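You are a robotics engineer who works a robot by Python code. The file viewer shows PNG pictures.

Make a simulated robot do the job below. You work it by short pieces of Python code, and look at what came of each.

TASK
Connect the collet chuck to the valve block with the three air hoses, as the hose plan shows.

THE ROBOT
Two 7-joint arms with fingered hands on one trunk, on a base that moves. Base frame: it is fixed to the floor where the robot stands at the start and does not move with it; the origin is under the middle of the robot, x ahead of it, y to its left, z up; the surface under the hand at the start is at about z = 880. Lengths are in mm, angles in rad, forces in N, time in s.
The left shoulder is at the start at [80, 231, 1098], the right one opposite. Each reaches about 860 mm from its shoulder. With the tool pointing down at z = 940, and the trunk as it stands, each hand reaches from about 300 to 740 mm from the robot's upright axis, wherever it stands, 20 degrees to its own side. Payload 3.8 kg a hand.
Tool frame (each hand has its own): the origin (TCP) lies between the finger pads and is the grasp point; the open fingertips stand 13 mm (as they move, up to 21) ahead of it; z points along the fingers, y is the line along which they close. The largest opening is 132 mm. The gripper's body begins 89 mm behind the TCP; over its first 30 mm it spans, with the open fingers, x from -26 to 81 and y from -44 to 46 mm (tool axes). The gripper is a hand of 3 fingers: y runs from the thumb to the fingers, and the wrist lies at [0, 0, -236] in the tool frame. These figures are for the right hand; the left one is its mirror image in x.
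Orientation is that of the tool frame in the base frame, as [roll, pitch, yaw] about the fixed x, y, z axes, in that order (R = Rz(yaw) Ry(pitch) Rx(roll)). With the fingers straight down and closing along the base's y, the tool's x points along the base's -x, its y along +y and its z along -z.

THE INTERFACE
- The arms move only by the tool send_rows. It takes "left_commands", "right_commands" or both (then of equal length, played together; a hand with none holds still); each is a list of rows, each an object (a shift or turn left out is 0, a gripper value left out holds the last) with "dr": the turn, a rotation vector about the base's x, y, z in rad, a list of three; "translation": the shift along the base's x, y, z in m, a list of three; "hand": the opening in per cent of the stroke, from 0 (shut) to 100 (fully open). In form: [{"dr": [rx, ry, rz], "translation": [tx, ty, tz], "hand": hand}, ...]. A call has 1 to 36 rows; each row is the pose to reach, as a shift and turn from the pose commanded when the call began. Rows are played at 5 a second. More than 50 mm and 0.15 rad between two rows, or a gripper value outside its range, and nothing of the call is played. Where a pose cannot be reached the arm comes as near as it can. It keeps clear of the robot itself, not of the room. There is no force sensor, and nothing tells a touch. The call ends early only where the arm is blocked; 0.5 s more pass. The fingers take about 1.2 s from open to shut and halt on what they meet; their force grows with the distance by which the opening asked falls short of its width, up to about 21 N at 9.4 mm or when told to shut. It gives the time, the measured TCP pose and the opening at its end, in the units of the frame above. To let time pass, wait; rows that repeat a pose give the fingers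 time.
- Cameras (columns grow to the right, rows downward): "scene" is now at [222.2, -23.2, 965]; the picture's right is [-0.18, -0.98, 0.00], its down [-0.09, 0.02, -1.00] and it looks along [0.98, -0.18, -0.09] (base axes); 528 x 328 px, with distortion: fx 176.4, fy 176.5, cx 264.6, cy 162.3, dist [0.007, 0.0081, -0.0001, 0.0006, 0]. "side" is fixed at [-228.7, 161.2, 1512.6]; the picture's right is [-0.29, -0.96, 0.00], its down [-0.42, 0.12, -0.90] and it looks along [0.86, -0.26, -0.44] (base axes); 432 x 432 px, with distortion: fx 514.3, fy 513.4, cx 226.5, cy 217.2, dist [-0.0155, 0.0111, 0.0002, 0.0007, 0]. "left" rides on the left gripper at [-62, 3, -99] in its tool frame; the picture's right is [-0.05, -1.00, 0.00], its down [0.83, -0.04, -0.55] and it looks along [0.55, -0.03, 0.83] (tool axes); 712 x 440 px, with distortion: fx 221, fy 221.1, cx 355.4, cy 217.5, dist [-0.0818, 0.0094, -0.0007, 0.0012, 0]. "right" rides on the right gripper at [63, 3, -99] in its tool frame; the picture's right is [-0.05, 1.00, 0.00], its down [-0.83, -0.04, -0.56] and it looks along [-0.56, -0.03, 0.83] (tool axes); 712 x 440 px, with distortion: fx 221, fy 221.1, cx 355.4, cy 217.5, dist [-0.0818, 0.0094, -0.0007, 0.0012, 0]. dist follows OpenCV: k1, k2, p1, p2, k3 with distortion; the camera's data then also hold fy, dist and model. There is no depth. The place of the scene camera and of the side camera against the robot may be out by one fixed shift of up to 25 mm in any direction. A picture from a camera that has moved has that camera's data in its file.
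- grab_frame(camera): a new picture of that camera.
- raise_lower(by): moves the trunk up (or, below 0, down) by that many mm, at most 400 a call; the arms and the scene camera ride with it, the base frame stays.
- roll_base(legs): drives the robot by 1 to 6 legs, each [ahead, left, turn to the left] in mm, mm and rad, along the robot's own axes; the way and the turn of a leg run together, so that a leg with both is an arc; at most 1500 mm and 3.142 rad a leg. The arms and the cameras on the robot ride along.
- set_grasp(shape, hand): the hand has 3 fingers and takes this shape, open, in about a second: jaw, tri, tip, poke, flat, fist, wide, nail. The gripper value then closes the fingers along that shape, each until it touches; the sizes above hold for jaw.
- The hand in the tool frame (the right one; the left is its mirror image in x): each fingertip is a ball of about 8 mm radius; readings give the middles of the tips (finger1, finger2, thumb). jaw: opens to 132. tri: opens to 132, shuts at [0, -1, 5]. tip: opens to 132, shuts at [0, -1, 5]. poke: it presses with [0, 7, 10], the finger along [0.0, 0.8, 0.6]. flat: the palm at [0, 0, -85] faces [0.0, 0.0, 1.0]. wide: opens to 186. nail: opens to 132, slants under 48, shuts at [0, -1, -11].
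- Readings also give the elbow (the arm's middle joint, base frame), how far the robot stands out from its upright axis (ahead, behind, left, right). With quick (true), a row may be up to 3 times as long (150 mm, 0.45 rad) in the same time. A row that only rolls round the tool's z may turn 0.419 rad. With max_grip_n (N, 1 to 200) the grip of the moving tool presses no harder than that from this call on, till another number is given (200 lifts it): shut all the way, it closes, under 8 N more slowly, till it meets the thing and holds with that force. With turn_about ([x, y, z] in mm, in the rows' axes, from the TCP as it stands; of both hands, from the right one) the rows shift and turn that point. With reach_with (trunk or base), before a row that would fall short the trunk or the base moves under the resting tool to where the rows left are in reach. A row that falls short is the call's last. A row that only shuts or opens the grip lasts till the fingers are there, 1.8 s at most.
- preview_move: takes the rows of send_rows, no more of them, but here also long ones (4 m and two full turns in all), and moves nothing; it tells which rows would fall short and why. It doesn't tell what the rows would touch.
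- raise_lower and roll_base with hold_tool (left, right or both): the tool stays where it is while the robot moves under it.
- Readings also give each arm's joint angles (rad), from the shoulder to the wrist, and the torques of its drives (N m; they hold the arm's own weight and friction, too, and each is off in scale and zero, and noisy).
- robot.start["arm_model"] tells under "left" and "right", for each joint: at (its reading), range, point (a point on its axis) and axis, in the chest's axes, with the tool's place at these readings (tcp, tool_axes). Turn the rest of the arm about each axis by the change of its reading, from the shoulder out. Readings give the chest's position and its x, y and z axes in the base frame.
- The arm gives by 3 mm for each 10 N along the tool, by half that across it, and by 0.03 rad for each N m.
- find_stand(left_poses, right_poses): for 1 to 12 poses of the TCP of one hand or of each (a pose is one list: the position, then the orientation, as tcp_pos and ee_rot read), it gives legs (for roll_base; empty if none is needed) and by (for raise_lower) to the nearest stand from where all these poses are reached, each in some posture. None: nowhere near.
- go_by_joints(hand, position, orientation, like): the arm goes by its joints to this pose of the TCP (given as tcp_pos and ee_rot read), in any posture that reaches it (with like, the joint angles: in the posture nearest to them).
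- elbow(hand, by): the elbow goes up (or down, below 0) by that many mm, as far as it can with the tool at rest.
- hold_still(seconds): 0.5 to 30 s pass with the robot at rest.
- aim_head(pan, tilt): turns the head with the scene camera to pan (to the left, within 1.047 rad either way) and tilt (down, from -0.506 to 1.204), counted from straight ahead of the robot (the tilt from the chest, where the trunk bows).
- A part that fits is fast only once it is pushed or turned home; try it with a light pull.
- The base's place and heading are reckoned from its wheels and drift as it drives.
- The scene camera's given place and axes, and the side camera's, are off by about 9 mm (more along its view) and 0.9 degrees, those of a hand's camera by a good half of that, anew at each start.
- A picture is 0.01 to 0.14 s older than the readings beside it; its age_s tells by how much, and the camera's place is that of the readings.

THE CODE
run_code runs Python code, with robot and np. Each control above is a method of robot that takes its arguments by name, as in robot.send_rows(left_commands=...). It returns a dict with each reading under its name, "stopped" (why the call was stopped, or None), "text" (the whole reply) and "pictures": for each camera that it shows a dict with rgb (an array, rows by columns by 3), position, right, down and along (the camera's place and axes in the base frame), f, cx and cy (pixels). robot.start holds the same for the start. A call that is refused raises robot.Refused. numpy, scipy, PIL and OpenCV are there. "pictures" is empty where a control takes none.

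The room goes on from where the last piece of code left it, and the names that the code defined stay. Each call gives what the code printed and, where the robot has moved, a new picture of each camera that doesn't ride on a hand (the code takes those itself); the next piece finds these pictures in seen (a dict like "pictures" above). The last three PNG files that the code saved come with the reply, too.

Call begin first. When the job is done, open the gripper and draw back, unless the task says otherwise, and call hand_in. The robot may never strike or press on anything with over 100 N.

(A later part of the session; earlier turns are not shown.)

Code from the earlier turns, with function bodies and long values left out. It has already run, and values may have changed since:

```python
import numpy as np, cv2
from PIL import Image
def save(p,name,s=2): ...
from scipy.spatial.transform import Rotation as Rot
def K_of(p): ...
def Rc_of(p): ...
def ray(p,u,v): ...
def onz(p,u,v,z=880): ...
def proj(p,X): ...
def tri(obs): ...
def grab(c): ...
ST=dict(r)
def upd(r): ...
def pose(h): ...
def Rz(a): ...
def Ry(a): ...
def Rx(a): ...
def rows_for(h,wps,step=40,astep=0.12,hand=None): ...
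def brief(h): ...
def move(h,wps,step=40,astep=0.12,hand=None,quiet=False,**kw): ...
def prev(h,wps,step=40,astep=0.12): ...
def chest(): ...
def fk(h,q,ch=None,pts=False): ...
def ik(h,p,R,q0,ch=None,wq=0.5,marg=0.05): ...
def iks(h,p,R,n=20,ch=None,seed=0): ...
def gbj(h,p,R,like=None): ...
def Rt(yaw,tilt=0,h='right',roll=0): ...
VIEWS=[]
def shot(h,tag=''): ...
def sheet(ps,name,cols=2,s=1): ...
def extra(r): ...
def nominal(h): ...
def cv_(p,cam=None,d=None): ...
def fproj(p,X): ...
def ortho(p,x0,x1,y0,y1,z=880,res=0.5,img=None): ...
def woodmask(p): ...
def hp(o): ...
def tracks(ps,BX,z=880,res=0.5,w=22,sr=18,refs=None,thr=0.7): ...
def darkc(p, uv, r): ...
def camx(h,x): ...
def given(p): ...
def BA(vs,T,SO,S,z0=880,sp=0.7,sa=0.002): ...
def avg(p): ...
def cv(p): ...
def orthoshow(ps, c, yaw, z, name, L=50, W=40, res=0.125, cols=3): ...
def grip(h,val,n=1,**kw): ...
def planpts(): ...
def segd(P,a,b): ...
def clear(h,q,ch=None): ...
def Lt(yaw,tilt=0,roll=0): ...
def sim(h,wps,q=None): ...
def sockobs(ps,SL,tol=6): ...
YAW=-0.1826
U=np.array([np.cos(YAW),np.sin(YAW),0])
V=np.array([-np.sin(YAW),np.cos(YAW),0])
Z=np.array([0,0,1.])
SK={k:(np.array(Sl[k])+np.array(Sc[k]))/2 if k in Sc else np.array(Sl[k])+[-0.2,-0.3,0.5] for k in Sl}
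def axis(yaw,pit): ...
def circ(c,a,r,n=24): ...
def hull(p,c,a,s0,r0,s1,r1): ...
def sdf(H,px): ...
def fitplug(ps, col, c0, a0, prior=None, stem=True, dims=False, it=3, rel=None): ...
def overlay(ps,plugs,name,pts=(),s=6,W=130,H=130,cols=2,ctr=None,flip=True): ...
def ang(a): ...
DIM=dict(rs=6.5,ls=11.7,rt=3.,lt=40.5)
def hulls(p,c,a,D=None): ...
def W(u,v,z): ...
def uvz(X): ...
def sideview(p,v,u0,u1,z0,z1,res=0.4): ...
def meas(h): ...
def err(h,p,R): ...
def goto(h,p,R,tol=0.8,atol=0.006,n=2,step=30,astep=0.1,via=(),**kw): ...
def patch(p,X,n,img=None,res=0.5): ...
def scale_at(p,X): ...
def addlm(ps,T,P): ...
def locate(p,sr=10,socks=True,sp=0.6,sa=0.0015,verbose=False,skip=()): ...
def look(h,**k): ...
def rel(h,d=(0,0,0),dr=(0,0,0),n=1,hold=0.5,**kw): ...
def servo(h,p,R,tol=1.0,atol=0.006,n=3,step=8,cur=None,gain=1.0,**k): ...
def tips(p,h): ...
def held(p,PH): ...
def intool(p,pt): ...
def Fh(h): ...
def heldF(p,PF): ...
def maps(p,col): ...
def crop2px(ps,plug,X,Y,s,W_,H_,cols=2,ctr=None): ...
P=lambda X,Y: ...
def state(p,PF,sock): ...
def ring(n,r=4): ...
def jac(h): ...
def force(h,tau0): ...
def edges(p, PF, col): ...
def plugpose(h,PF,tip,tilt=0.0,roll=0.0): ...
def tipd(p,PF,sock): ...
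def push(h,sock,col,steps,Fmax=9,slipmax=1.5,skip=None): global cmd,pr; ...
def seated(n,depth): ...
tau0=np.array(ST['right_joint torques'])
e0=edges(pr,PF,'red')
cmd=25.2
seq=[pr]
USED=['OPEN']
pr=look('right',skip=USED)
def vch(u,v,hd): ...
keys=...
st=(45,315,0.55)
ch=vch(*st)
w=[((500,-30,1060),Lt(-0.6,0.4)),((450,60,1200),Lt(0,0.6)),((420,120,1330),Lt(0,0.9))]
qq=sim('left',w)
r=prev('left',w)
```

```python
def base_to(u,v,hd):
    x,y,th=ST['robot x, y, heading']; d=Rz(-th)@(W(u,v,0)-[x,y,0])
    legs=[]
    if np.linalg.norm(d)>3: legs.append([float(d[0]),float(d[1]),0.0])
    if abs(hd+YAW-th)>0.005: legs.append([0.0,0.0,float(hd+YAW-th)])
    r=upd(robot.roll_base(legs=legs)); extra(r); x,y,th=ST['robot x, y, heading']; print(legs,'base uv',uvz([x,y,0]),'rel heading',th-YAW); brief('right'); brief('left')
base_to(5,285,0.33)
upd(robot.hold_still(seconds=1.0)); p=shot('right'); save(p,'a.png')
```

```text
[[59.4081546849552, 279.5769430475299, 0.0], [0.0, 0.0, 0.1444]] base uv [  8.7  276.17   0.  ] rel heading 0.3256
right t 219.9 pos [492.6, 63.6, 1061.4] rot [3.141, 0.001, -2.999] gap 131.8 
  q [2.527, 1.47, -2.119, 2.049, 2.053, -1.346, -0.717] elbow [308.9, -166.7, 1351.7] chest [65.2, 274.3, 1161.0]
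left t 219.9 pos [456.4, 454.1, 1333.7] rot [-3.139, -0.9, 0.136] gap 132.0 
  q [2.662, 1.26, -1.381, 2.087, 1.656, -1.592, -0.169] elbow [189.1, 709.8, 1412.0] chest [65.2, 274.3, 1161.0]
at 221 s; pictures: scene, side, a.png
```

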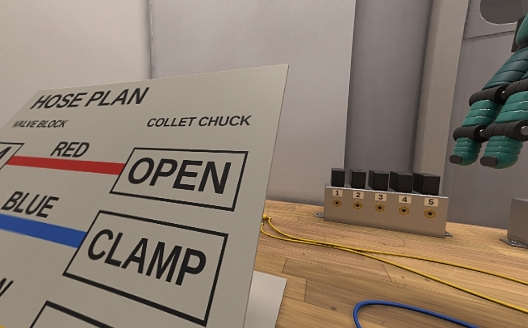

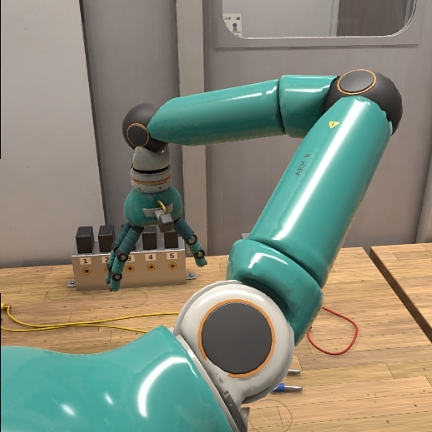

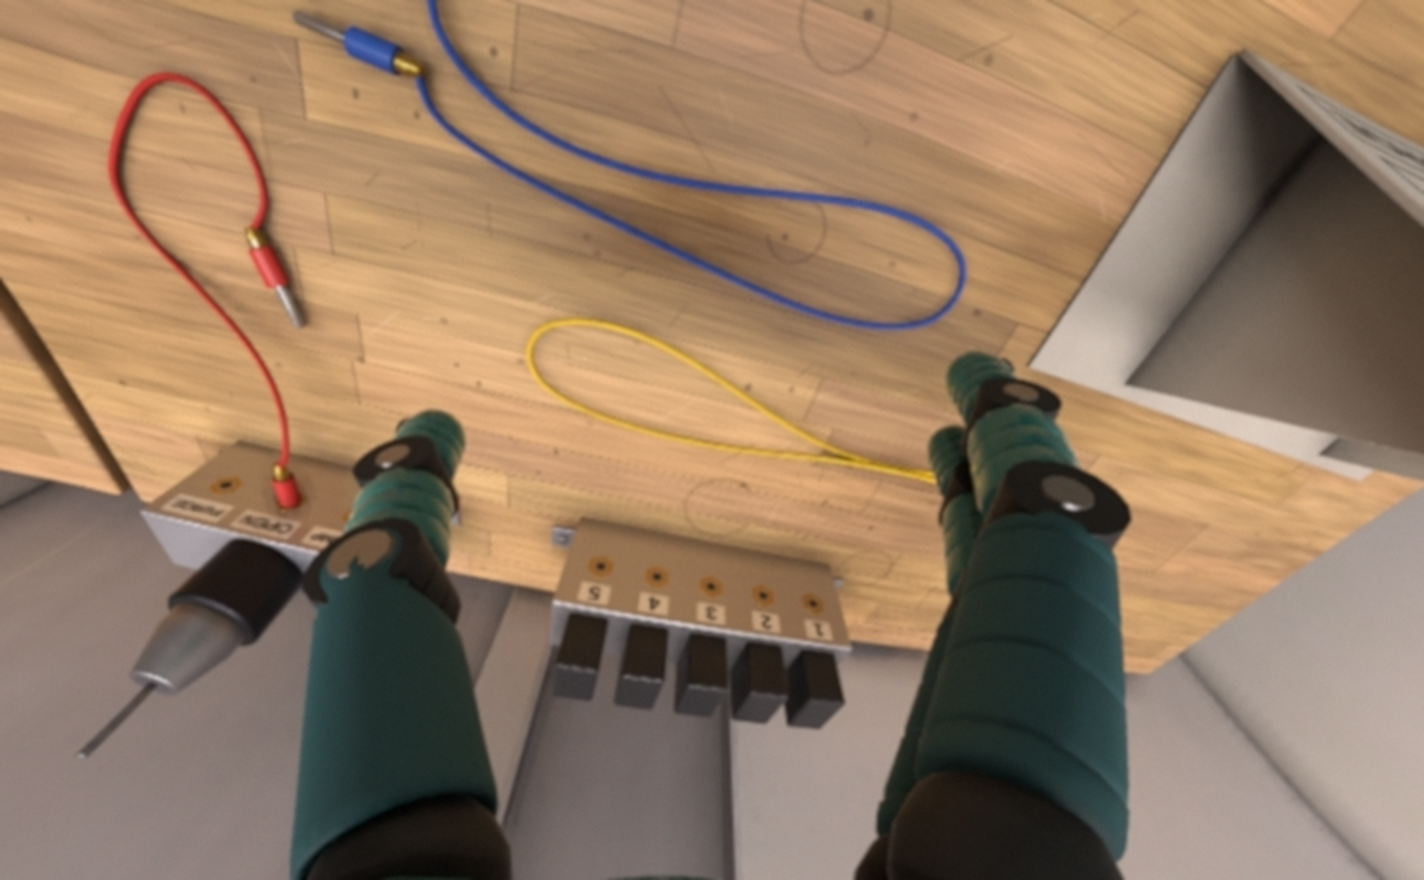

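```python
RAW=dict(ST); OFF={'t':np.zeros(3),'a':0.}
def conv():
    R=Rz(OFF['a']);t=OFF['t']; ST.update(RAW)
    for h in('left','right'):
        ST[h+'_tcp_pos']=(R@RAW[h+'_tcp_pos']+t).round(2).tolist(); ST[h+'_elbow']=(R@RAW[h+'_elbow']+t).round(1).tolist()
        ST[h+'_ee_rot']=(np.array(RAW[h+'_ee_rot'])+[0,0,OFF['a']]).round(4).tolist()
    ST['chest position']=(R@RAW['chest position']+t).round(1).tolist(); ST['chest axes']=(np.array(RAW['chest axes'])@R.T).tolist()
    x,y,th=RAW['robot x, y, heading']; b=R@[x,y,0]+t; ST['robot x, y, heading']=[b[0],b[1],th+OFF['a']]
def convp(p):
    R=Rz(OFF['a']); q=dict(p); q['position']=R@p['position']+OFF['t']
    for k in('right','down','along'): q[k]=R@p[k]
    return q
def upd(r):
    for k,v in r.items():
        if k not in('pictures','text'): RAW[k]=v
    conv(); return r
def shot(h,tag=''):
    r=robot.grab_frame(camera=h); p=convp(r['pictures'][h]); p['tcp'],p['R']=pose(h); p['h']=h; p['i']=len(VIEWS); VIEWS.append(p); return p
def send(h,rows,**kw):
    R=Rz(-OFF['a']); rr=[]
    for row in rows:
        row=dict(row)
        for k in('translation','dr'):
            if k in row: row[k]=(R@np.array(row[k],float)).tolist()
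        rr.append(row)
    r=upd(robot.send_rows(**{h+'_commands':rr},**kw)); extra(r); return r
def move(h,wps,step=40,astep=0.12,hand=None,quiet=False,**kw):
    rows=rows_for(h,wps,step,astep,hand); assert len(rows)<=36,len(rows)
    r=send(h,rows,**kw)
    if not quiet: brief(h)
    return r
def rel(h,d=(0,0,0),dr=(0,0,0),n=1,hold=0.5,**kw):
    r=send(h,[{'translation':[float(x)*(i+1)/n/1000 for x in d],'dr':[float(x)*(i+1)/n for x in dr]} for i in range(n)],**kw)
    if hold: upd(robot.hold_still(seconds=hold))
    return r
def register(h,sr=40):
    p=shot(h); o=locate(p,sr=sr,sp=20,sa=0.03,socks=False,verbose=True); o=locate(o,sp=3,sa=0.01,verbose=True,skip=USED); b=avg(p)
    da=Rot.from_matrix(o['R']@b['R'].T).as_rotvec(); dt=o['tcp']-Rz(da[2])@b['tcp']; print('  rot',da*1000,'shift at hand',o['tcp']-b['tcp'])
    dt[2]=0; OFF['t']=Rz(da[2])@OFF['t']+dt; OFF['a']+=da[2]; conv(); print(OFF)
register('right')
move('right',[(W(540,40,970),Rt(YAW,0.2))]); upd(robot.hold_still(seconds=0.5)); register('right',20)
```

```text
locate right 105 [] [0.09 0.69 0.22] [-0.9  2.4 -4.2] rms px 0.21
  locate right 103 ['PURGE', '5', '4', '3', '2', '1'] [-0.18 -0.04 -0.01] [ 0.1 -0.6  0.3] rms px 0.19
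  rot [-0.78  1.78 -3.9 ] shift at hand [-0.09  0.65  0.2 ]
{'t': array([-0.33,  2.57,  0.  ]), 'a': np.float64(-0.003897761972986453)}
right t 222.2 pos [534.93, -60.42, 965.8] rot [3.14, 0.194, 2.9611] gap 131.8 
  q [2.29, 1.751, -2.192, 2.075, 1.62, -1.134, -0.564] elbow [265.3, -228.7, 1285.8] chest [65.7, 276.2, 1161.0]
  locate right 106 [] [ 0.3   0.04 -1.37] [-0.6 -0.2 -0.6] rms px 0.25
  locate right 106 ['CLAMP', '5', '1'] [ 0.04 -0.05 -0.05] [ 0.3 -0.2  0. ] rms px 0.27
  rot [-0.22 -0.4  -0.6 ] shift at hand [ 0.34 -0.01 -1.42]
{'t': array([0.04, 2.88, 0.  ]), 'a': np.float64(-0.004496001456122262)}
at 223 s; pictures: scene, side
```

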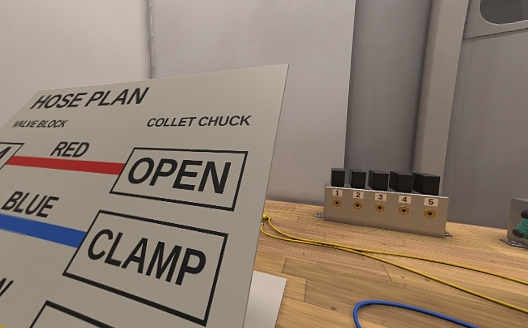

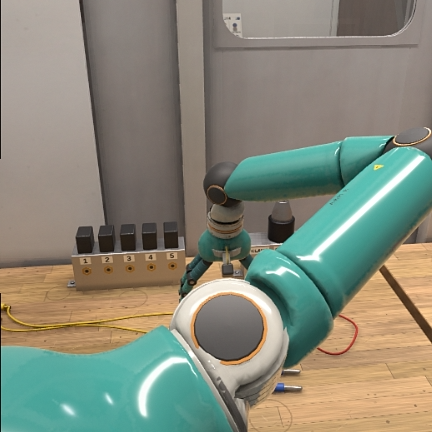

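```python
v0=look('right',skip=USED)
g=onz(locate(VIEWS[-4],skip=USED) if False else cv(p),268/2,266/2,887.2); gt=onz(cv(p),301/2,323/2,887.2); print(uvz(g),np.degrees(ang((gt-g)/np.linalg.norm(gt-g))))
a0=(gt-g)/np.linalg.norm(gt-g); gy=ang(a0)[0]
grip('right',19)
w=[(g+[0,0,70]+30*V,Rt(gy-0.5))]; sim('right',w); move('right',w,quiet=True); upd(robot.hold_still(seconds=0.5)); v1=look('right',skip=USED)
w=[(g+[0,0,30],Rt(gy))]; sim('right',w); move('right',w,step=20,quiet=True); upd(robot.hold_still(seconds=0.5)); v2=look('right',skip=USED)
def ontable(c,a): return np.array([(c[2]-887.2)*3,(a[2]-0.02)*60])
P1=fitplug([v0,v1,v2],'red',g,a0,prior=ontable,it=4); print(uvz(P1[0]),np.degrees(ang(P1[1])))
overlay([v0,v1,v2],[P1],'a.png',W=100,H=120,s=5,cols=3)
```

```text
[ 537.19 -118.98  887.2 ] [12.71  0.  ]
gap 25.7 [[12.6, 17.8, 4.7], [-12.2, 18.6, 3.5], [0.4, -20.6, 3.1]]
[ 512.1  -185.05  957.2 ] q [ 2.25  1.89 -2.23  1.76  1.82 -1.3  -0.97] err 0.0 clear [357. 384. 347.] elbow [ 229. -248. 1267.]
[ 506.65 -214.55  917.2 ] q [ 2.1   1.88 -2.23  1.71  1.83 -1.17 -1.56] err 0.0 clear [356. 463. 428.] elbow [ 230. -250. 1261.]
[ 534.98 -118.46  887.23] [8.44 0.55]
at 229 s; pictures: scene, side, a.png
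```

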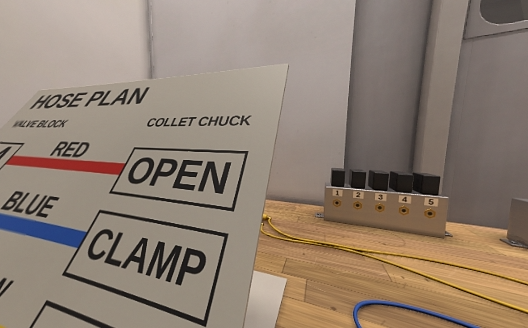

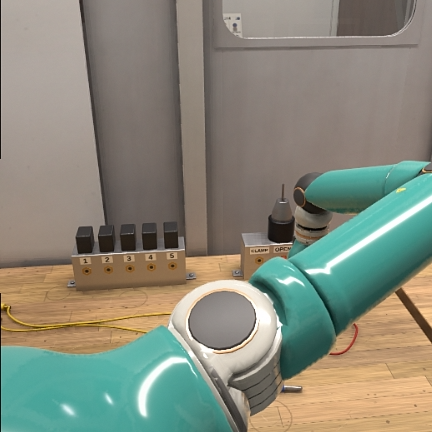

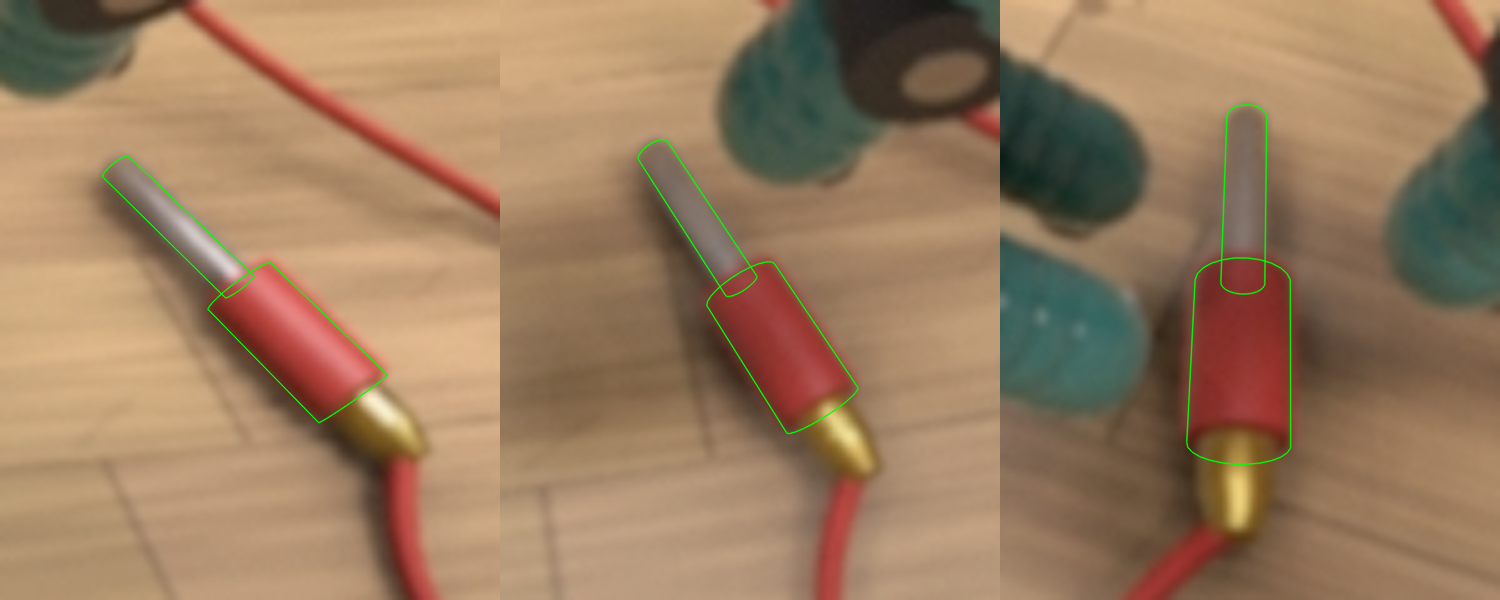

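```python
def descend(P,back=1.8,z=894.6):
    gy=ang(P[1])[0]; G=P[0]-back*axis(gy,0); G[2]=z
    p=servo('right',G+[0,0,14],Rt(gy),tol=1.2,skip=USED)
    p=servo('right',G+[0,0,2.5],Rt(gy),tol=1.0,cur=p,skip=USED)
    p=servo('right',G,Rt(gy),cur=p,n=1,tol=0.1,skip=USED)
    if p['tcp'][2]>z+0.8: p=servo('right',G,Rt(gy),cur=p,n=1,tol=0.1,skip=USED)
    return p
def toF(p,P): F_=Fh(p['h']); return F_@p['R'].T@(P[0]-p['tcp']),F_@p['R'].T@P[1]
def close():
    grip('right',0,max_grip_n=7); grip('right',0,n=2,max_grip_n=200); upd(robot.hold_still(seconds=0.5))
pg=descend(P1); PF0=toF(pg,P1); print(PF0[0],np.degrees(ang(PF0[1])))
close(); pg2=look('right',skip=USED); PF0=toF(pg2,P1); print(PF0[0],np.degrees(ang(PF0[1])))
rel('right',(0,0,40),n=5); ph=look('right',skip=USED)
def inhand(ps,col,PF0):
    pri=lambda c,a:np.array([(c[0]-PF0[0][0]-0.3)*4,(c[2]-PF0[0][2]-0.7)*4,a[2]*150])
    PF=fitplug([intool(p,p) for p in ps],col,[PF0[0][0]+0.3,0,PF0[0][2]+0.7],axis(-0.06,0),prior=pri,it=4); print('in hand',PF[0],np.degrees(ang(PF[1])),'tip',PF[0]+PF[1]*DIM['lt']); return PF
PF=inhand([ph],'red',PF0)
overlay([intool(pg,pg),intool(ph,ph)],[PF],'a.png',W=110,H=120,s=7)
```

```text
right at uvz [ 533.45 -119.21  907.97] err [-0.14  0.2   0.63] [ 2. -1. -1.] (38, ['CLAMP', '3', '2']) t 231.0
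right at uvz [ 532.4  -118.77  896.81] err [ 0.81 -0.43  0.29] [ 3. -2. -1.] (35, ['CLAMP', '3', '2', '1']) t 232.4
right at uvz [ 533.82 -119.2   894.55] err [-0.51  0.25  0.05] [ 3. -1. -0.] (31, ['CLAMP', '3', '2', '1']) t 233.3
[ 1.34  0.34 -7.31] [-0.02  0.63]
gap 9.1 [[11.8, 14.1, 4.6], [-12.6, 13.3, 5.5], [-0.3, -11.7, 5.2]]
gap 8.8 [[12.5, 13.1, 5.8], [-12.4, 12.9, 5.2], [-0.2, -10.5, 4.2]]
[ 1.49  0.08 -7.2 ] [-0.01  0.62]
in hand [ 1.58  1.48 -6.79] [-4.72 -0.27] tip [41.94 -1.86 -6.98]
at 238 s; pictures: scene, side, a.png
```

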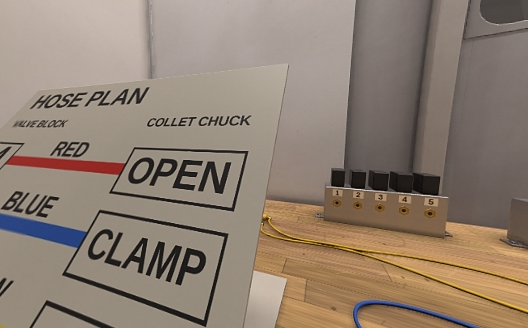

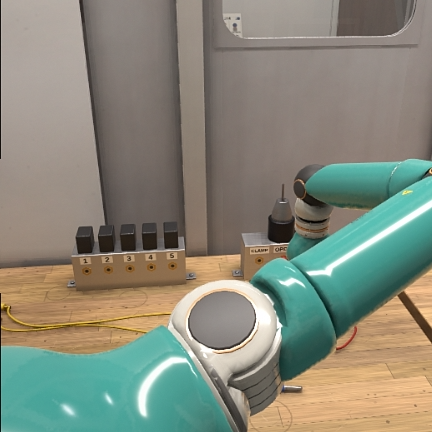

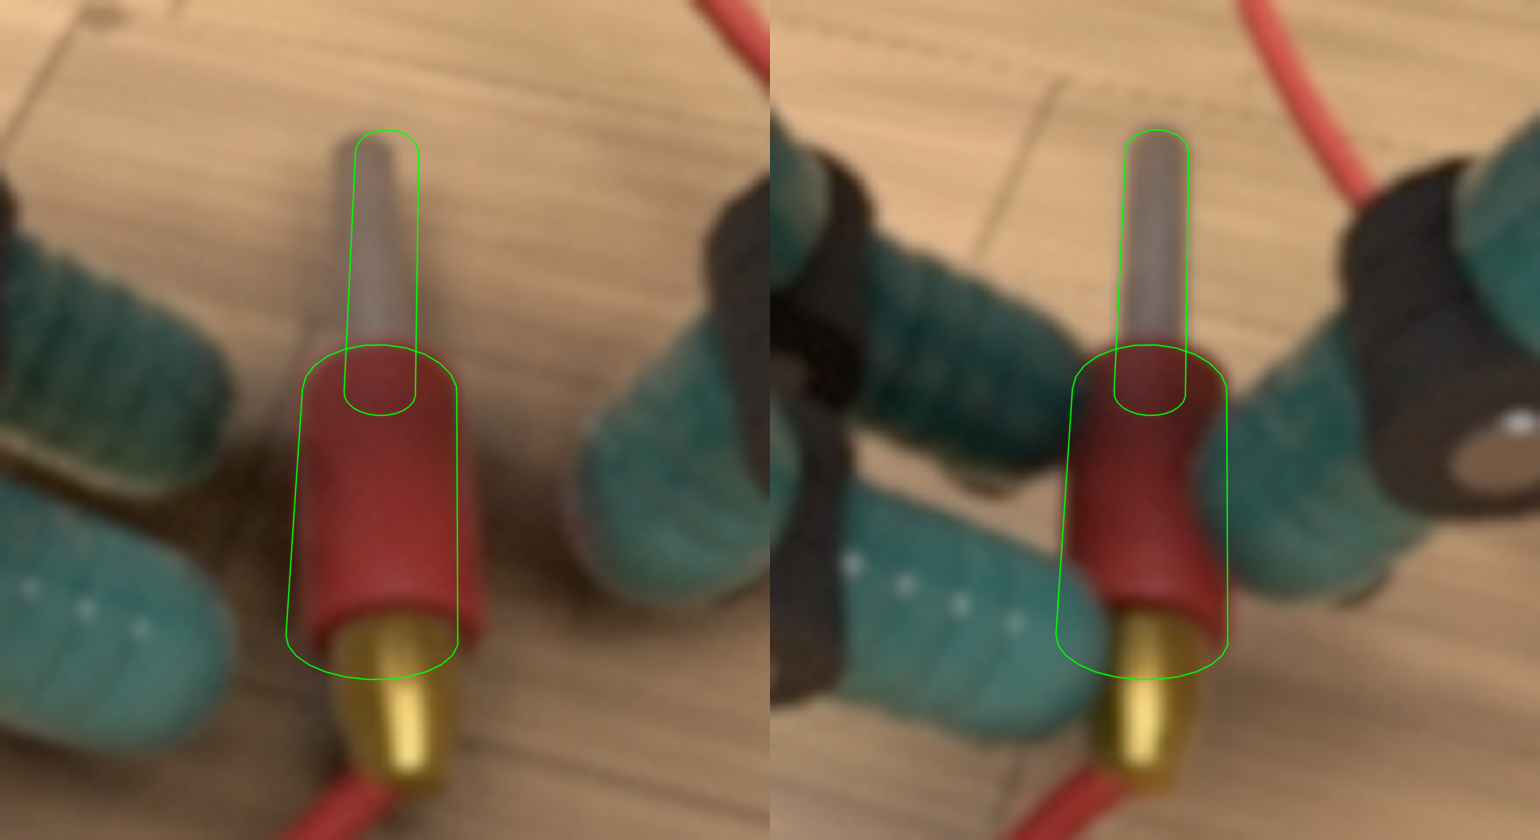

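```python
def lineup(sock,roll=0.0,name='a.png'):
    global pr
    tp,TR=plugpose('right',PF,SK[sock]-5*U,roll=roll)
    pr=servo('right',tp,TR,tol=0.7,n=5,gain=0.8,skip=USED); state(pr,PF,sock)
    overlay([pr],[heldF(pr,PF)],name,pts=[ring(sock),SK[sock]],W=150,H=140,s=6,ctr=SK[sock]-12*U)
tp,TR=plugpose('right',PF,SK['4']-30*U)
w=[(W(570,0,950),Rt(YAW+0.3)),(W(590,150,945),TR),(tp,TR)]; sim('right',w)
move('right',w,step=22,astep=0.08); upd(robot.hold_still(seconds=0.5))
ph2=look('right',skip=USED,verbose=True); print(edges(ph,PF,'red'),edges(ph2,PF,'red'))
lineup('4'); save(pr,'b.png')
```

```text
[ 560.52 -103.5   950.  ] q [ 2.09  1.64 -2.08  1.74  1.88 -1.22 -1.19] err 0.0 clear [356. 375. 339.] elbow [ 299. -214. 1280.]
[607.43  40.37 945.  ] q [ 2.09  1.27 -2.03  1.65  1.96 -1.15 -0.71] err 0.0 clear [354. 250. 214.] elbow [ 386. -130. 1291.]
[648.22  56.6  936.97] q [ 2.03  1.14 -2.    1.44  2.01 -1.17 -0.79] err 0.0 clear [341. 254. 219.] elbow [ 413.  -98. 1276.]
right t 241.6 pos [648.2, 59.06, 934.9] rot [3.139, 0.009, 3.0385] gap 7.6 
  q [1.979, 1.141, -1.941, 1.442, 1.974, -1.187, -0.771] elbow [412.0, -101.8, 1270.0] chest [65.6, 277.4, 1162.5]
  locate right 65 ['CLAMP', '5', '4', '3', '1'] [-0.95  0.08  0.07] [ 0.2  1.6 -0.6] rms px 0.39
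[-12.5  11.2] [-12.5  11.5]
right at uvz [652.93 172.96 937.55] err [-0.68  0.54 -0.58] [ 1.  1. -2.] (67, ['CLAMP', '4', '1']) t 244.9
  tip-socket (u,v,z) [-4.22 -0.33  0.62] angle [0.11 0.06] gap 7.7 tau [18.56, 1.72, 3.4, -2.94, 0.05, -0.04, 0.02]
at 245 s; pictures: scene, side, a.png, b.png
```

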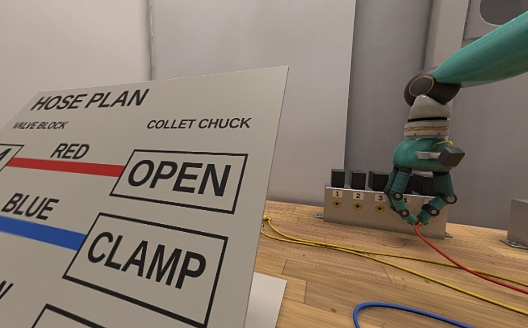

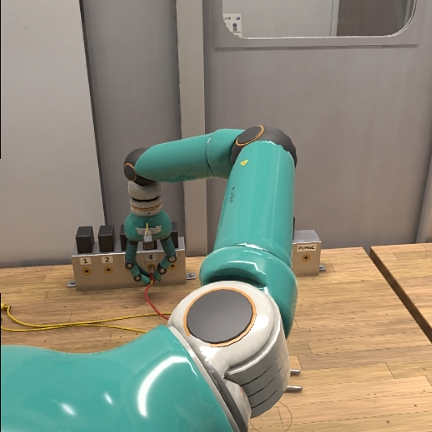

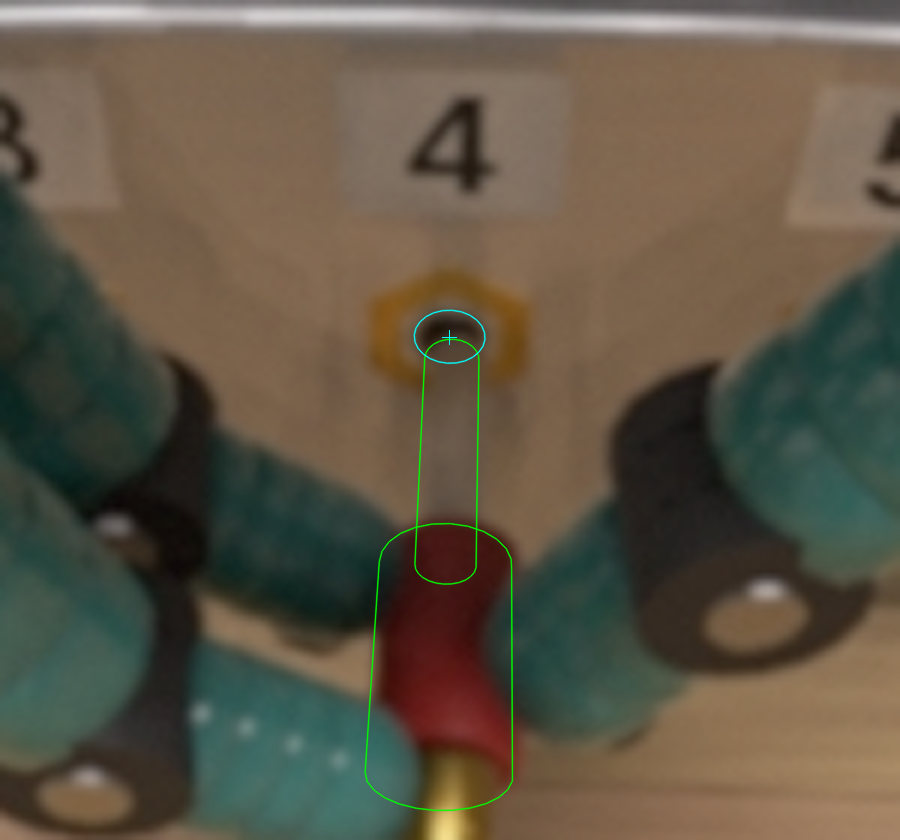

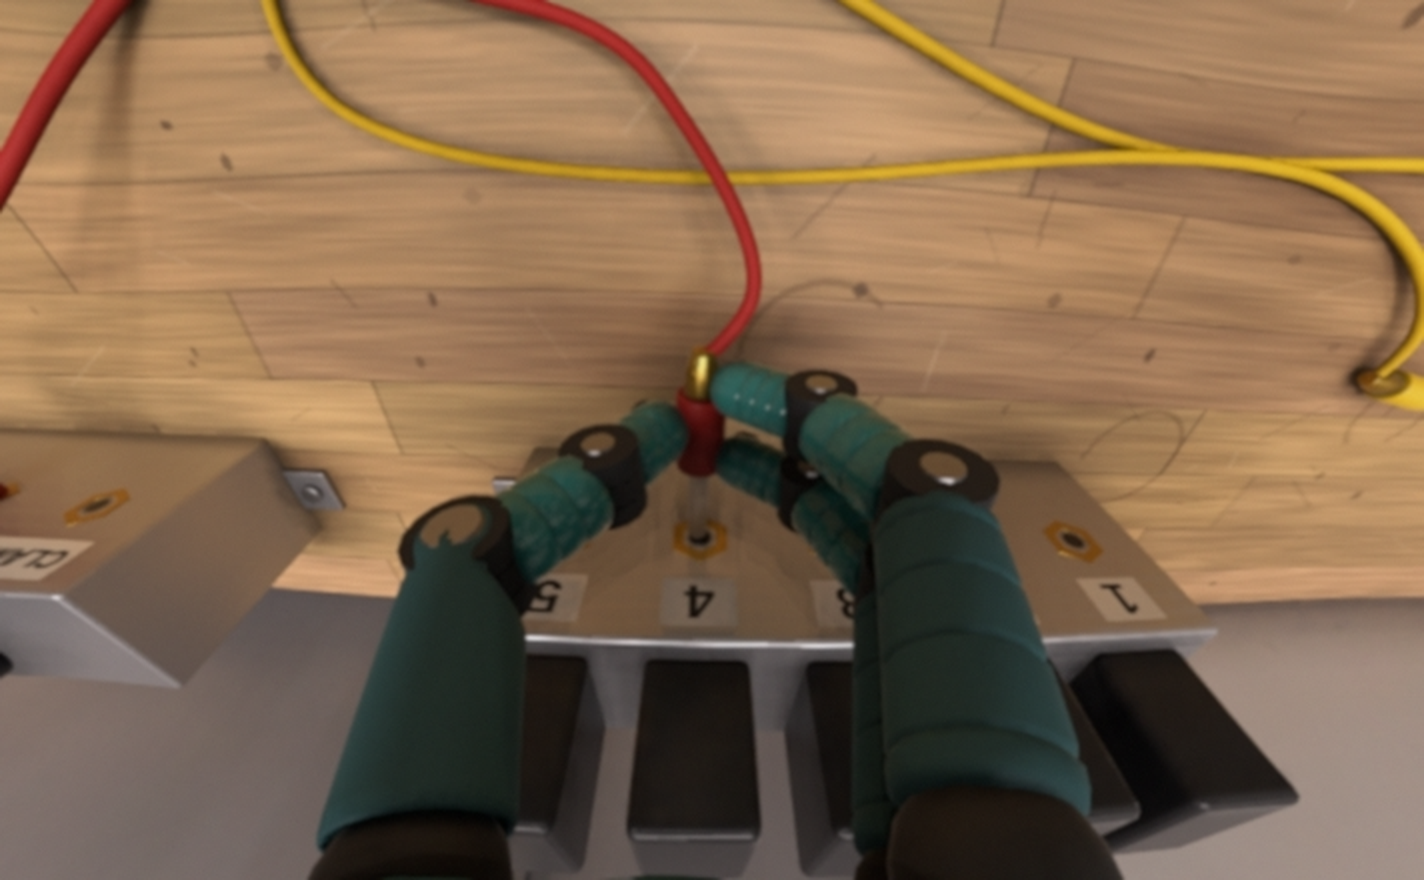

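```python
def onu(p,x,y,u): o,d=ray(p,x,y); return uvz(o+d*(u-o@U)/(d@U))
print('block top',onu(pr,694/2,640/2,700)); b=onz(pr,694/2,661/2,onu(pr,694/2,640/2,700)[2]); print('solenoid foot',uvz(b),'top',onu(pr,694/2,836/2,b@U))
def begin_push(sock,col):
    global tau0,e0,seq,cmd
    tau0=np.array(ST['right_joint torques']); e0=edges(pr,PF,col); seq=[pr]; cmd=tipd(pr,PF,sock)[0]
begin_push('4','red'); push('right','4','red',[3.5,3.5,3.5],Fmax=3)
overlay(seq[-3:],[],'a.png',pts=[ring('4')],W=100,H=130,s=5,ctr=SK['4']-20*U,cols=3)
```

```text
block top [700.   174.25 967.42]
solenoid foot [711.32 174.43 967.42] top [ 711.32  175.41 1008.82]
cmd -0.7 tip [-0.91 -0.37  0.48] F [ 0.62 -0.79  0.56] slip [0. 0.] gap 7.7 ang [0.16 0.04]
cmd 2.8 tip [ 2.9  -0.15  0.92] F [-0.05 -0.93  0.1 ] slip [0. 0.] gap 7.7 ang [0.19 0.11]
cmd 6.3 tip [ 6.18 -0.39  0.92] F [ 0.76 -1.65  0.53] slip [0. 0.] gap 7.7 ang [0.26 0.05]
at 248 s; pictures: scene, side, a.png
```

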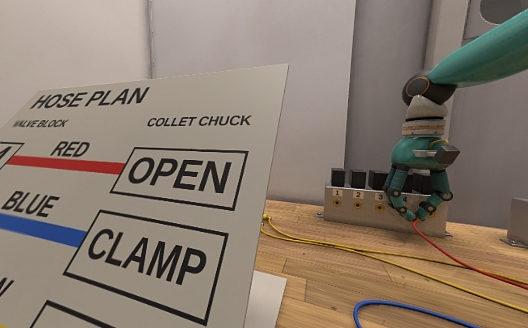

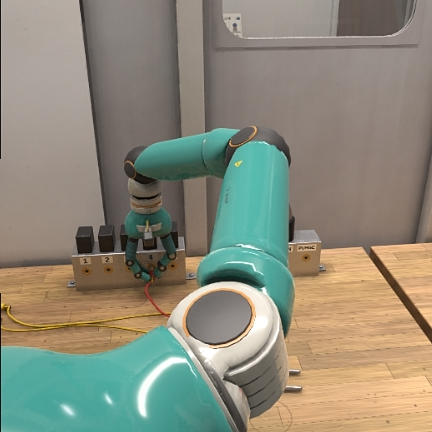

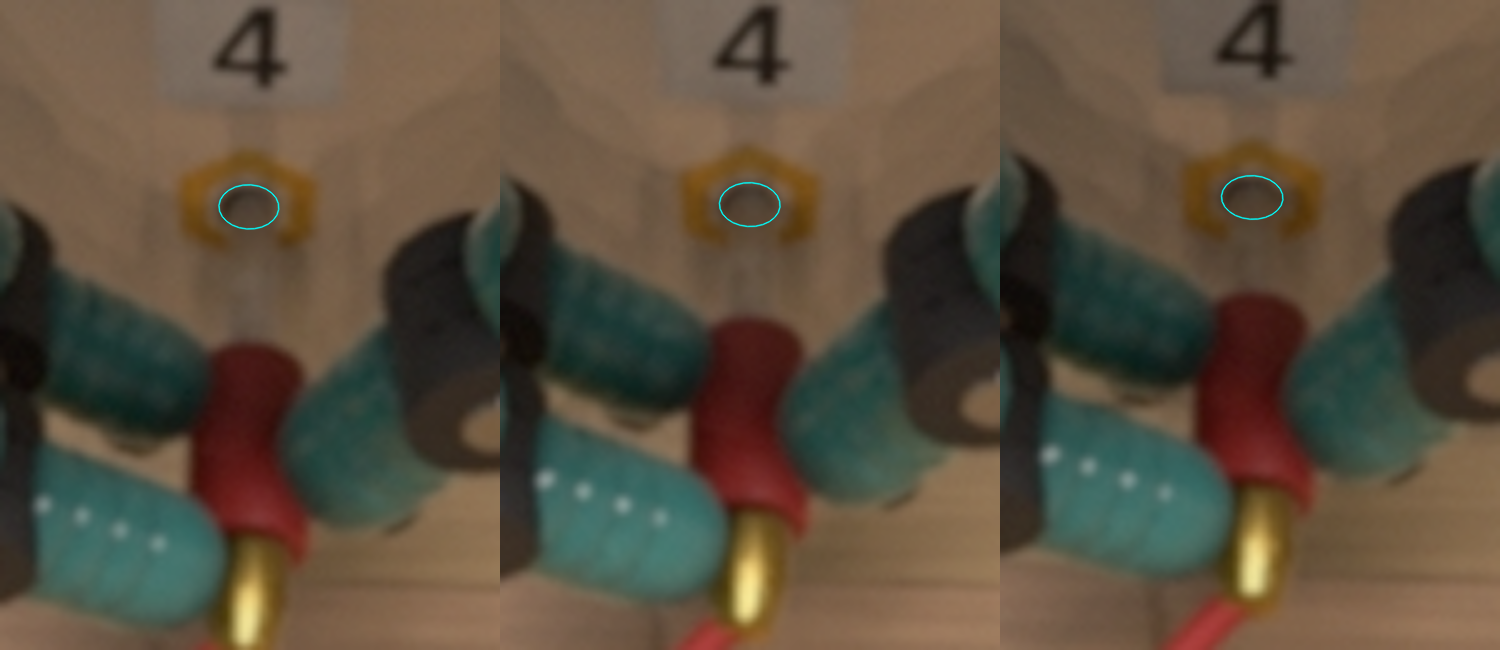

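```python
def stage1(sock,col,target=22.5):
    for i in range(14):
        d=tipd(pr,PF,sock)[0]
        if d>target: break
        push('right',sock,col,[3.0 if d<15 else 2.0],Fmax=99,slipmax=99)
        e=edges(pr,PF,col)
        if force('right',tau0)[0]>15 or (e is not None and e[0]-e0[0]<-3): print('stopped'); break
def relax(sock,col):
    for i in range(3):
        F=force('right',tau0)[0]
        if abs(F)<2.0: break
        push('right',sock,col,[-F*0.5],Fmax=99,slipmax=99)
def regrip(sock,col,op=17):
    global pr,PF,e0,tau0
    relax(sock,col); dep=tipd(pr,PF,sock)[0]+(edges(pr,PF,col)-e0)[0]
    grip('right',op); upd(robot.hold_still(seconds=0.5)); pr=look('right',skip=USED+[sock])
    c,a=seated(sock,dep); tgt=c-8.7*U-pr['R'][:,2]*6.0
    pr=servo('right',tgt,pr['R'],tol=0.8,n=2,cur=pr,skip=USED+[sock])
    PF=toF(pr,(c,a)); e0=edges(pr,PF,col); print('depth',dep,PF[0],e0); tau0=np.array(ST['right_joint torques'])
    overlay([pr],[(c,a)],'a.png',pts=[ring(sock)],W=170,H=130,s=5,ctr=SK[sock]-20*U); return dep
stage1('4','red'); dep=regrip('4','red')
```

```text
cmd 9.3 tip [7.51 0.37 0.39] F [ 3.33 -1.38  0.38] slip [-0.1 -0.1] gap 7.7 ang [ 0.33 -0.01]
cmd 12.3 tip [10.32  0.47  0.94] F [ 3.51 -1.11  1.44] slip [-0.1  0. ] gap 7.7 ang [ 0.28 -0.02]
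cmd 15.3 tip [12.9   0.54  0.78] F [ 4.14 -1.77  0.56] slip [-0.3  0.1] gap 7.7 ang [ 0.3  -0.06]
cmd 18.3 tip [15.01  0.73  1.11] F [ 6.18 -1.67  1.73] slip [-0.5 -0.3] gap 7.6 ang [ 0.34 -0.28]
cmd 20.3 tip [15.96  0.77  1.02] F [ 8.02 -1.45  1.68] slip [-0.7 -0.3] gap 7.6 ang [ 0.33 -0.41]
cmd 22.3 tip [16.62  0.91  1.16] F [ 9.69 -1.02  1.99] slip [-0.8 -0.4] gap 7.6 ang [ 0.31 -0.46]
cmd 24.3 tip [17.57  1.11  0.67] F [12.6  -0.75  0.68] slip [-1.  -0.4] gap 7.7 ang [ 0.32 -0.69]
cmd 26.3 tip [21.31  0.74  0.97] F [10.27 -1.21  0.35] slip [-0.8 -0.5] gap 7.6 ang [ 0.32 -0.45]
cmd 28.3 tip [23.3   1.17  1.05] F [ 9.83 -0.54  0.68] slip [-0.8 -0.4] gap 7.6 ang [ 0.28 -0.49]
cmd 23.4 tip [22.75  0.77  1.49] F [ 2.38 -1.35 -0.93] slip [-0.3  0. ] gap 7.6 ang [ 0.21 -0.  ]
cmd 22.2 tip [22.71  0.74  1.33] F [ 1.03 -1.53 -2.38] slip [-0.1  0.3] gap 7.6 ang [0.22 0.04]
gap 21.1 [[12.4, 19.1, 5.0], [-12.8, 19.5, 5.3], [-1.0, -19.6, 3.7]]
right at uvz [672.28 175.55 936.65] err [ 0.12 -0.6  -0.46] [-0. -1. -0.] (59, ['CLAMP', '1']) t 263.1
depth 22.60782574085216 [ 8.85 -1.33 -6.52] [-11.9  13.4]
at 263 s; pictures: scene, side, a.png
```

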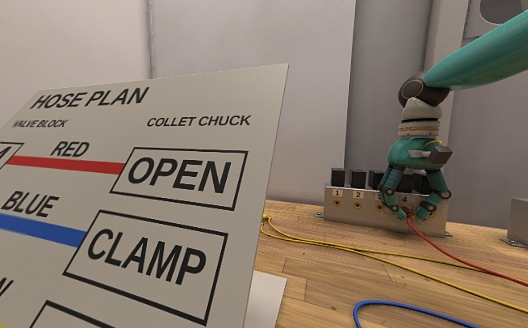

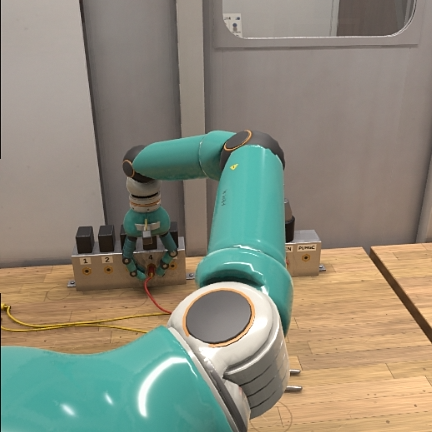

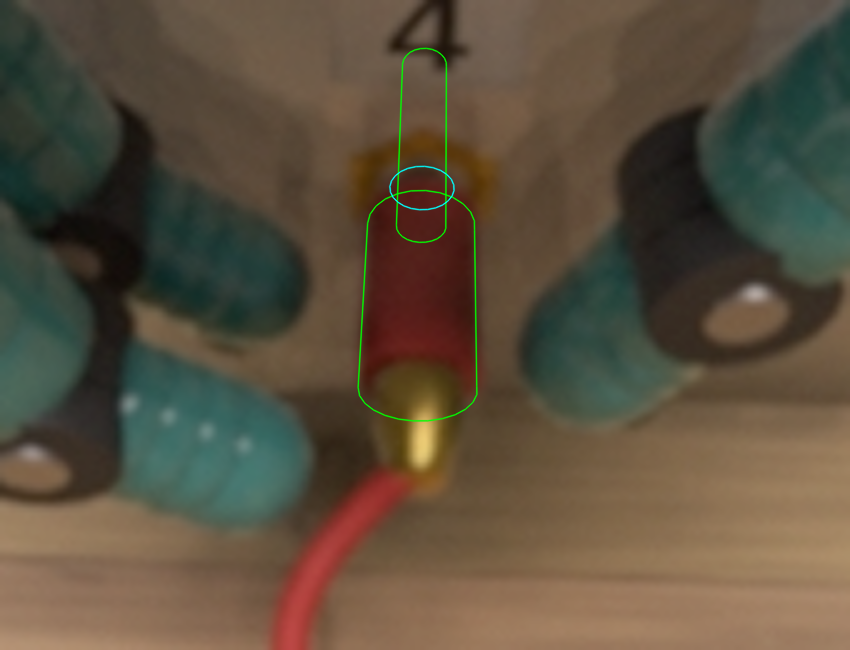

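```python
def depth(sock,col):
    e=edges(pr,PF,col); return tipd(pr,PF,sock)[0]+(e[0]-e0[0])
def stage2(sock,col,Fend=16):
    global pr,cmd,seq
    close(); pr=look('right',skip=USED+[sock]); cmd=tipd(pr,PF,sock)[0]; seq=[pr]; print('closed',force('right',tau0),depth(sock,col))
    push('right',sock,col,[4],Fmax=99,slipmax=99)
    for i in range(12):
        push('right',sock,col,[2],Fmax=99,slipmax=99); d=depth(sock,col); F=force('right',tau0)[0]; print('    depth %.1f'%d)
        if F>Fend or tipd(pr,PF,sock)[0]-d>3.5: break
def pulltest(sock,col,Fp=-9):
    relax(sock,col); d0=depth(sock,col)
    for i in range(5):
        push('right',sock,col,[-2.0],Fmax=99,slipmax=99); F=force('right',tau0)[0]; d=depth(sock,col)
        if F<Fp+1 or d<d0-1.5: break
    print('PULL %.1f N: depth %.1f -> %.1f'%(F,d0,d))
    relax(sock,col); push('right',sock,col,[4,2],Fmax=11,slipmax=99); print('reseated %.1f'%depth(sock,col)); relax(sock,col)
stage2('4','red')
overlay([seq[0],seq[-1]],[seated('4',27.4)],'a.png',pts=[ring('4')],W=100,H=130,s=6,ctr=SK['4']-20*U)
```

```text
gap 8.1 [[11.6, 10.5, 5.8], [-11.6, 13.2, 5.0], [-0.1, -16.0, 4.8]]
gap 6.9 [[11.4, 9.5, 6.7], [-11.7, 10.3, 4.2], [-0.2, -14.2, 3.9]]
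closed [ 0.95 -0.26 -0.51] 22.65044243009085
cmd 26.3 tip [23.1  -0.03 -0.02] F [ 6.82 -0.28  0.78] slip [-0.2 -0.1] gap 7.1 ang [ 0.01 -0.41]
cmd 28.3 tip [24.64 -0.2   0.05] F [8.73 0.33 1.21] slip [-0.5 -0.8] gap 7.2 ang [ 0.05 -0.46]
    depth 24.1
cmd 30.3 tip [26.67 -0.24  0.14] F [8.65 0.2  1.53] slip [-0.5  2.7] gap 7.2 ang [ 0.07 -0.47]
    depth 26.2
cmd 32.3 tip [27.31 -0.34  0.43] F [10.39  0.29  2.01] slip [-0.6  1.8] gap 7.2 ang [ 0.02 -0.48]
    depth 26.7
cmd 34.3 tip [27.62 -0.31  0.37] F [13.02 -0.33  2.76] slip [-1.1  1.7] gap 7.2 ang [ 0.05 -0.65]
    depth 26.5
cmd 36.3 tip [27.92 -0.16  0.29] F [16.2   0.45  2.88] slip [-1.4  1.3] gap 7.2 ang [ 0.06 -0.8 ]
    depth 26.5
at 275 s; pictures: scene, side, a.png
```

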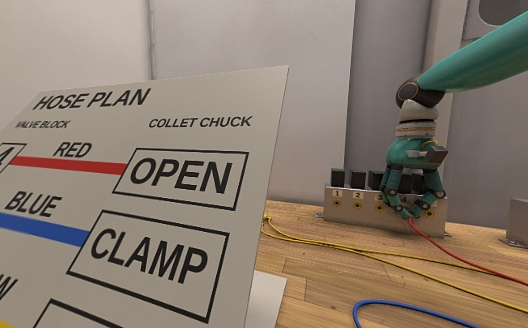

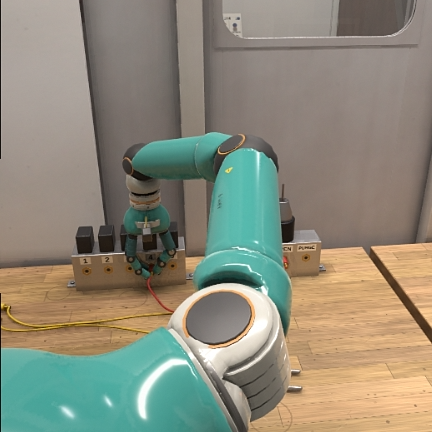

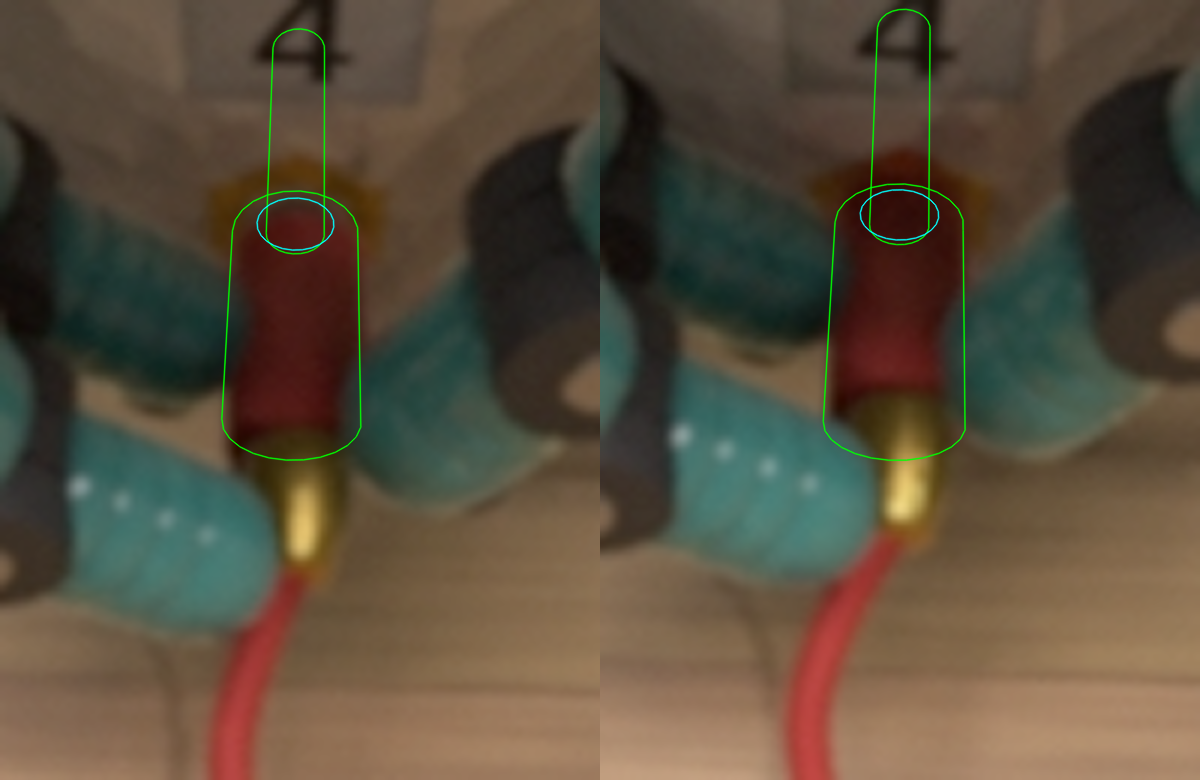

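```python
def release(sock,col,op=17):
    global pr
    grip('right',op); rel('right',-8*U-24*pr['R'][:,2],n=4); USED.append(sock); pa=look('right',skip=USED)
    print('edges vs 27.4 seat',edges(pa,toF(pa,seated(sock,27.4)),col))
    rel('right',-25*U+35*Z,n=3); pb=look('right',skip=USED)
    overlay([pa,pb],[seated(sock,27.4)],'a.png',pts=[ring(sock)],W=120,H=110,s=6,ctr=SK[sock]-15*U); return pb
pulltest('4','red'); pb=release('4','red'); save(pb,'b.png')
```

```text
cmd 28.2 tip [27.13 -0.33  0.55] F [ 2.72 -0.03 -1.39] slip [-0.2  2.1] gap 7.2 ang [-0.03 -0.1 ]
cmd 26.8 tip [27.03 -0.55  0.61] F [ 1.3  -1.21 -1.72] slip [-0.2  2.3] gap 7.1 ang [-0.08  0.01]
cmd 24.8 tip [26.78 -0.6   0.5 ] F [-1.9  -1.14 -3.13] slip [0.  2.6] gap 7.1 ang [-0.1   0.06]
cmd 22.8 tip [26.35 -0.63  0.69] F [-5.71 -0.8  -3.75] slip [0.3 3. ] gap 7.1 ang [-0.12  0.36]
cmd 20.8 tip [26.19 -0.78  0.69] F [-7.66 -1.36 -3.7 ] slip [0.6 3.3] gap 7.1 ang [-0.15  0.43]
cmd 18.8 tip [24.78 -0.96  0.92] F [-9.74 -1.17 -4.15] slip [0.8 4.2] gap 7.1 ang [-0.14  0.55]
PULL -9.7 N: depth 26.8 -> 25.6
cmd 23.7 tip [25.28 -0.79  0.64] F [-2.16 -0.86 -1.71] slip [0.4 3.5] gap 7.2 ang [-0.05  0.09]
cmd 24.7 tip [25.57 -0.68  0.64] F [1.48 0.12 0.11] slip [0.  3.2] gap 7.2 ang [-0.05 -0.06]
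cmd 28.7 tip [25.94 -0.53  0.9 ] F [6.74 0.43 0.94] slip [-0.5  2.8] gap 7.3 ang [-0.05 -0.26]
cmd 30.7 tip [27.57 -0.52  0.41] F [9.74 0.3  1.03] slip [-0.7  1.6] gap 7.3 ang [-0.11 -0.49]
reseated 26.9
cmd 25.9 tip [27.01 -0.64  0.93] F [ 1.93 -1.12 -0.78] slip [-0.2  1.8] gap 7.3 ang [-0.05  0.  ]
gap 24.2 [[11.7, 20.1, 5.1], [-11.8, 18.9, 5.0], [-0.2, -19.8, 4.6]]
edges vs 27.4 seat [-11.6  15.2]
at 290 s; pictures: scene, side, a.png, b.png
```

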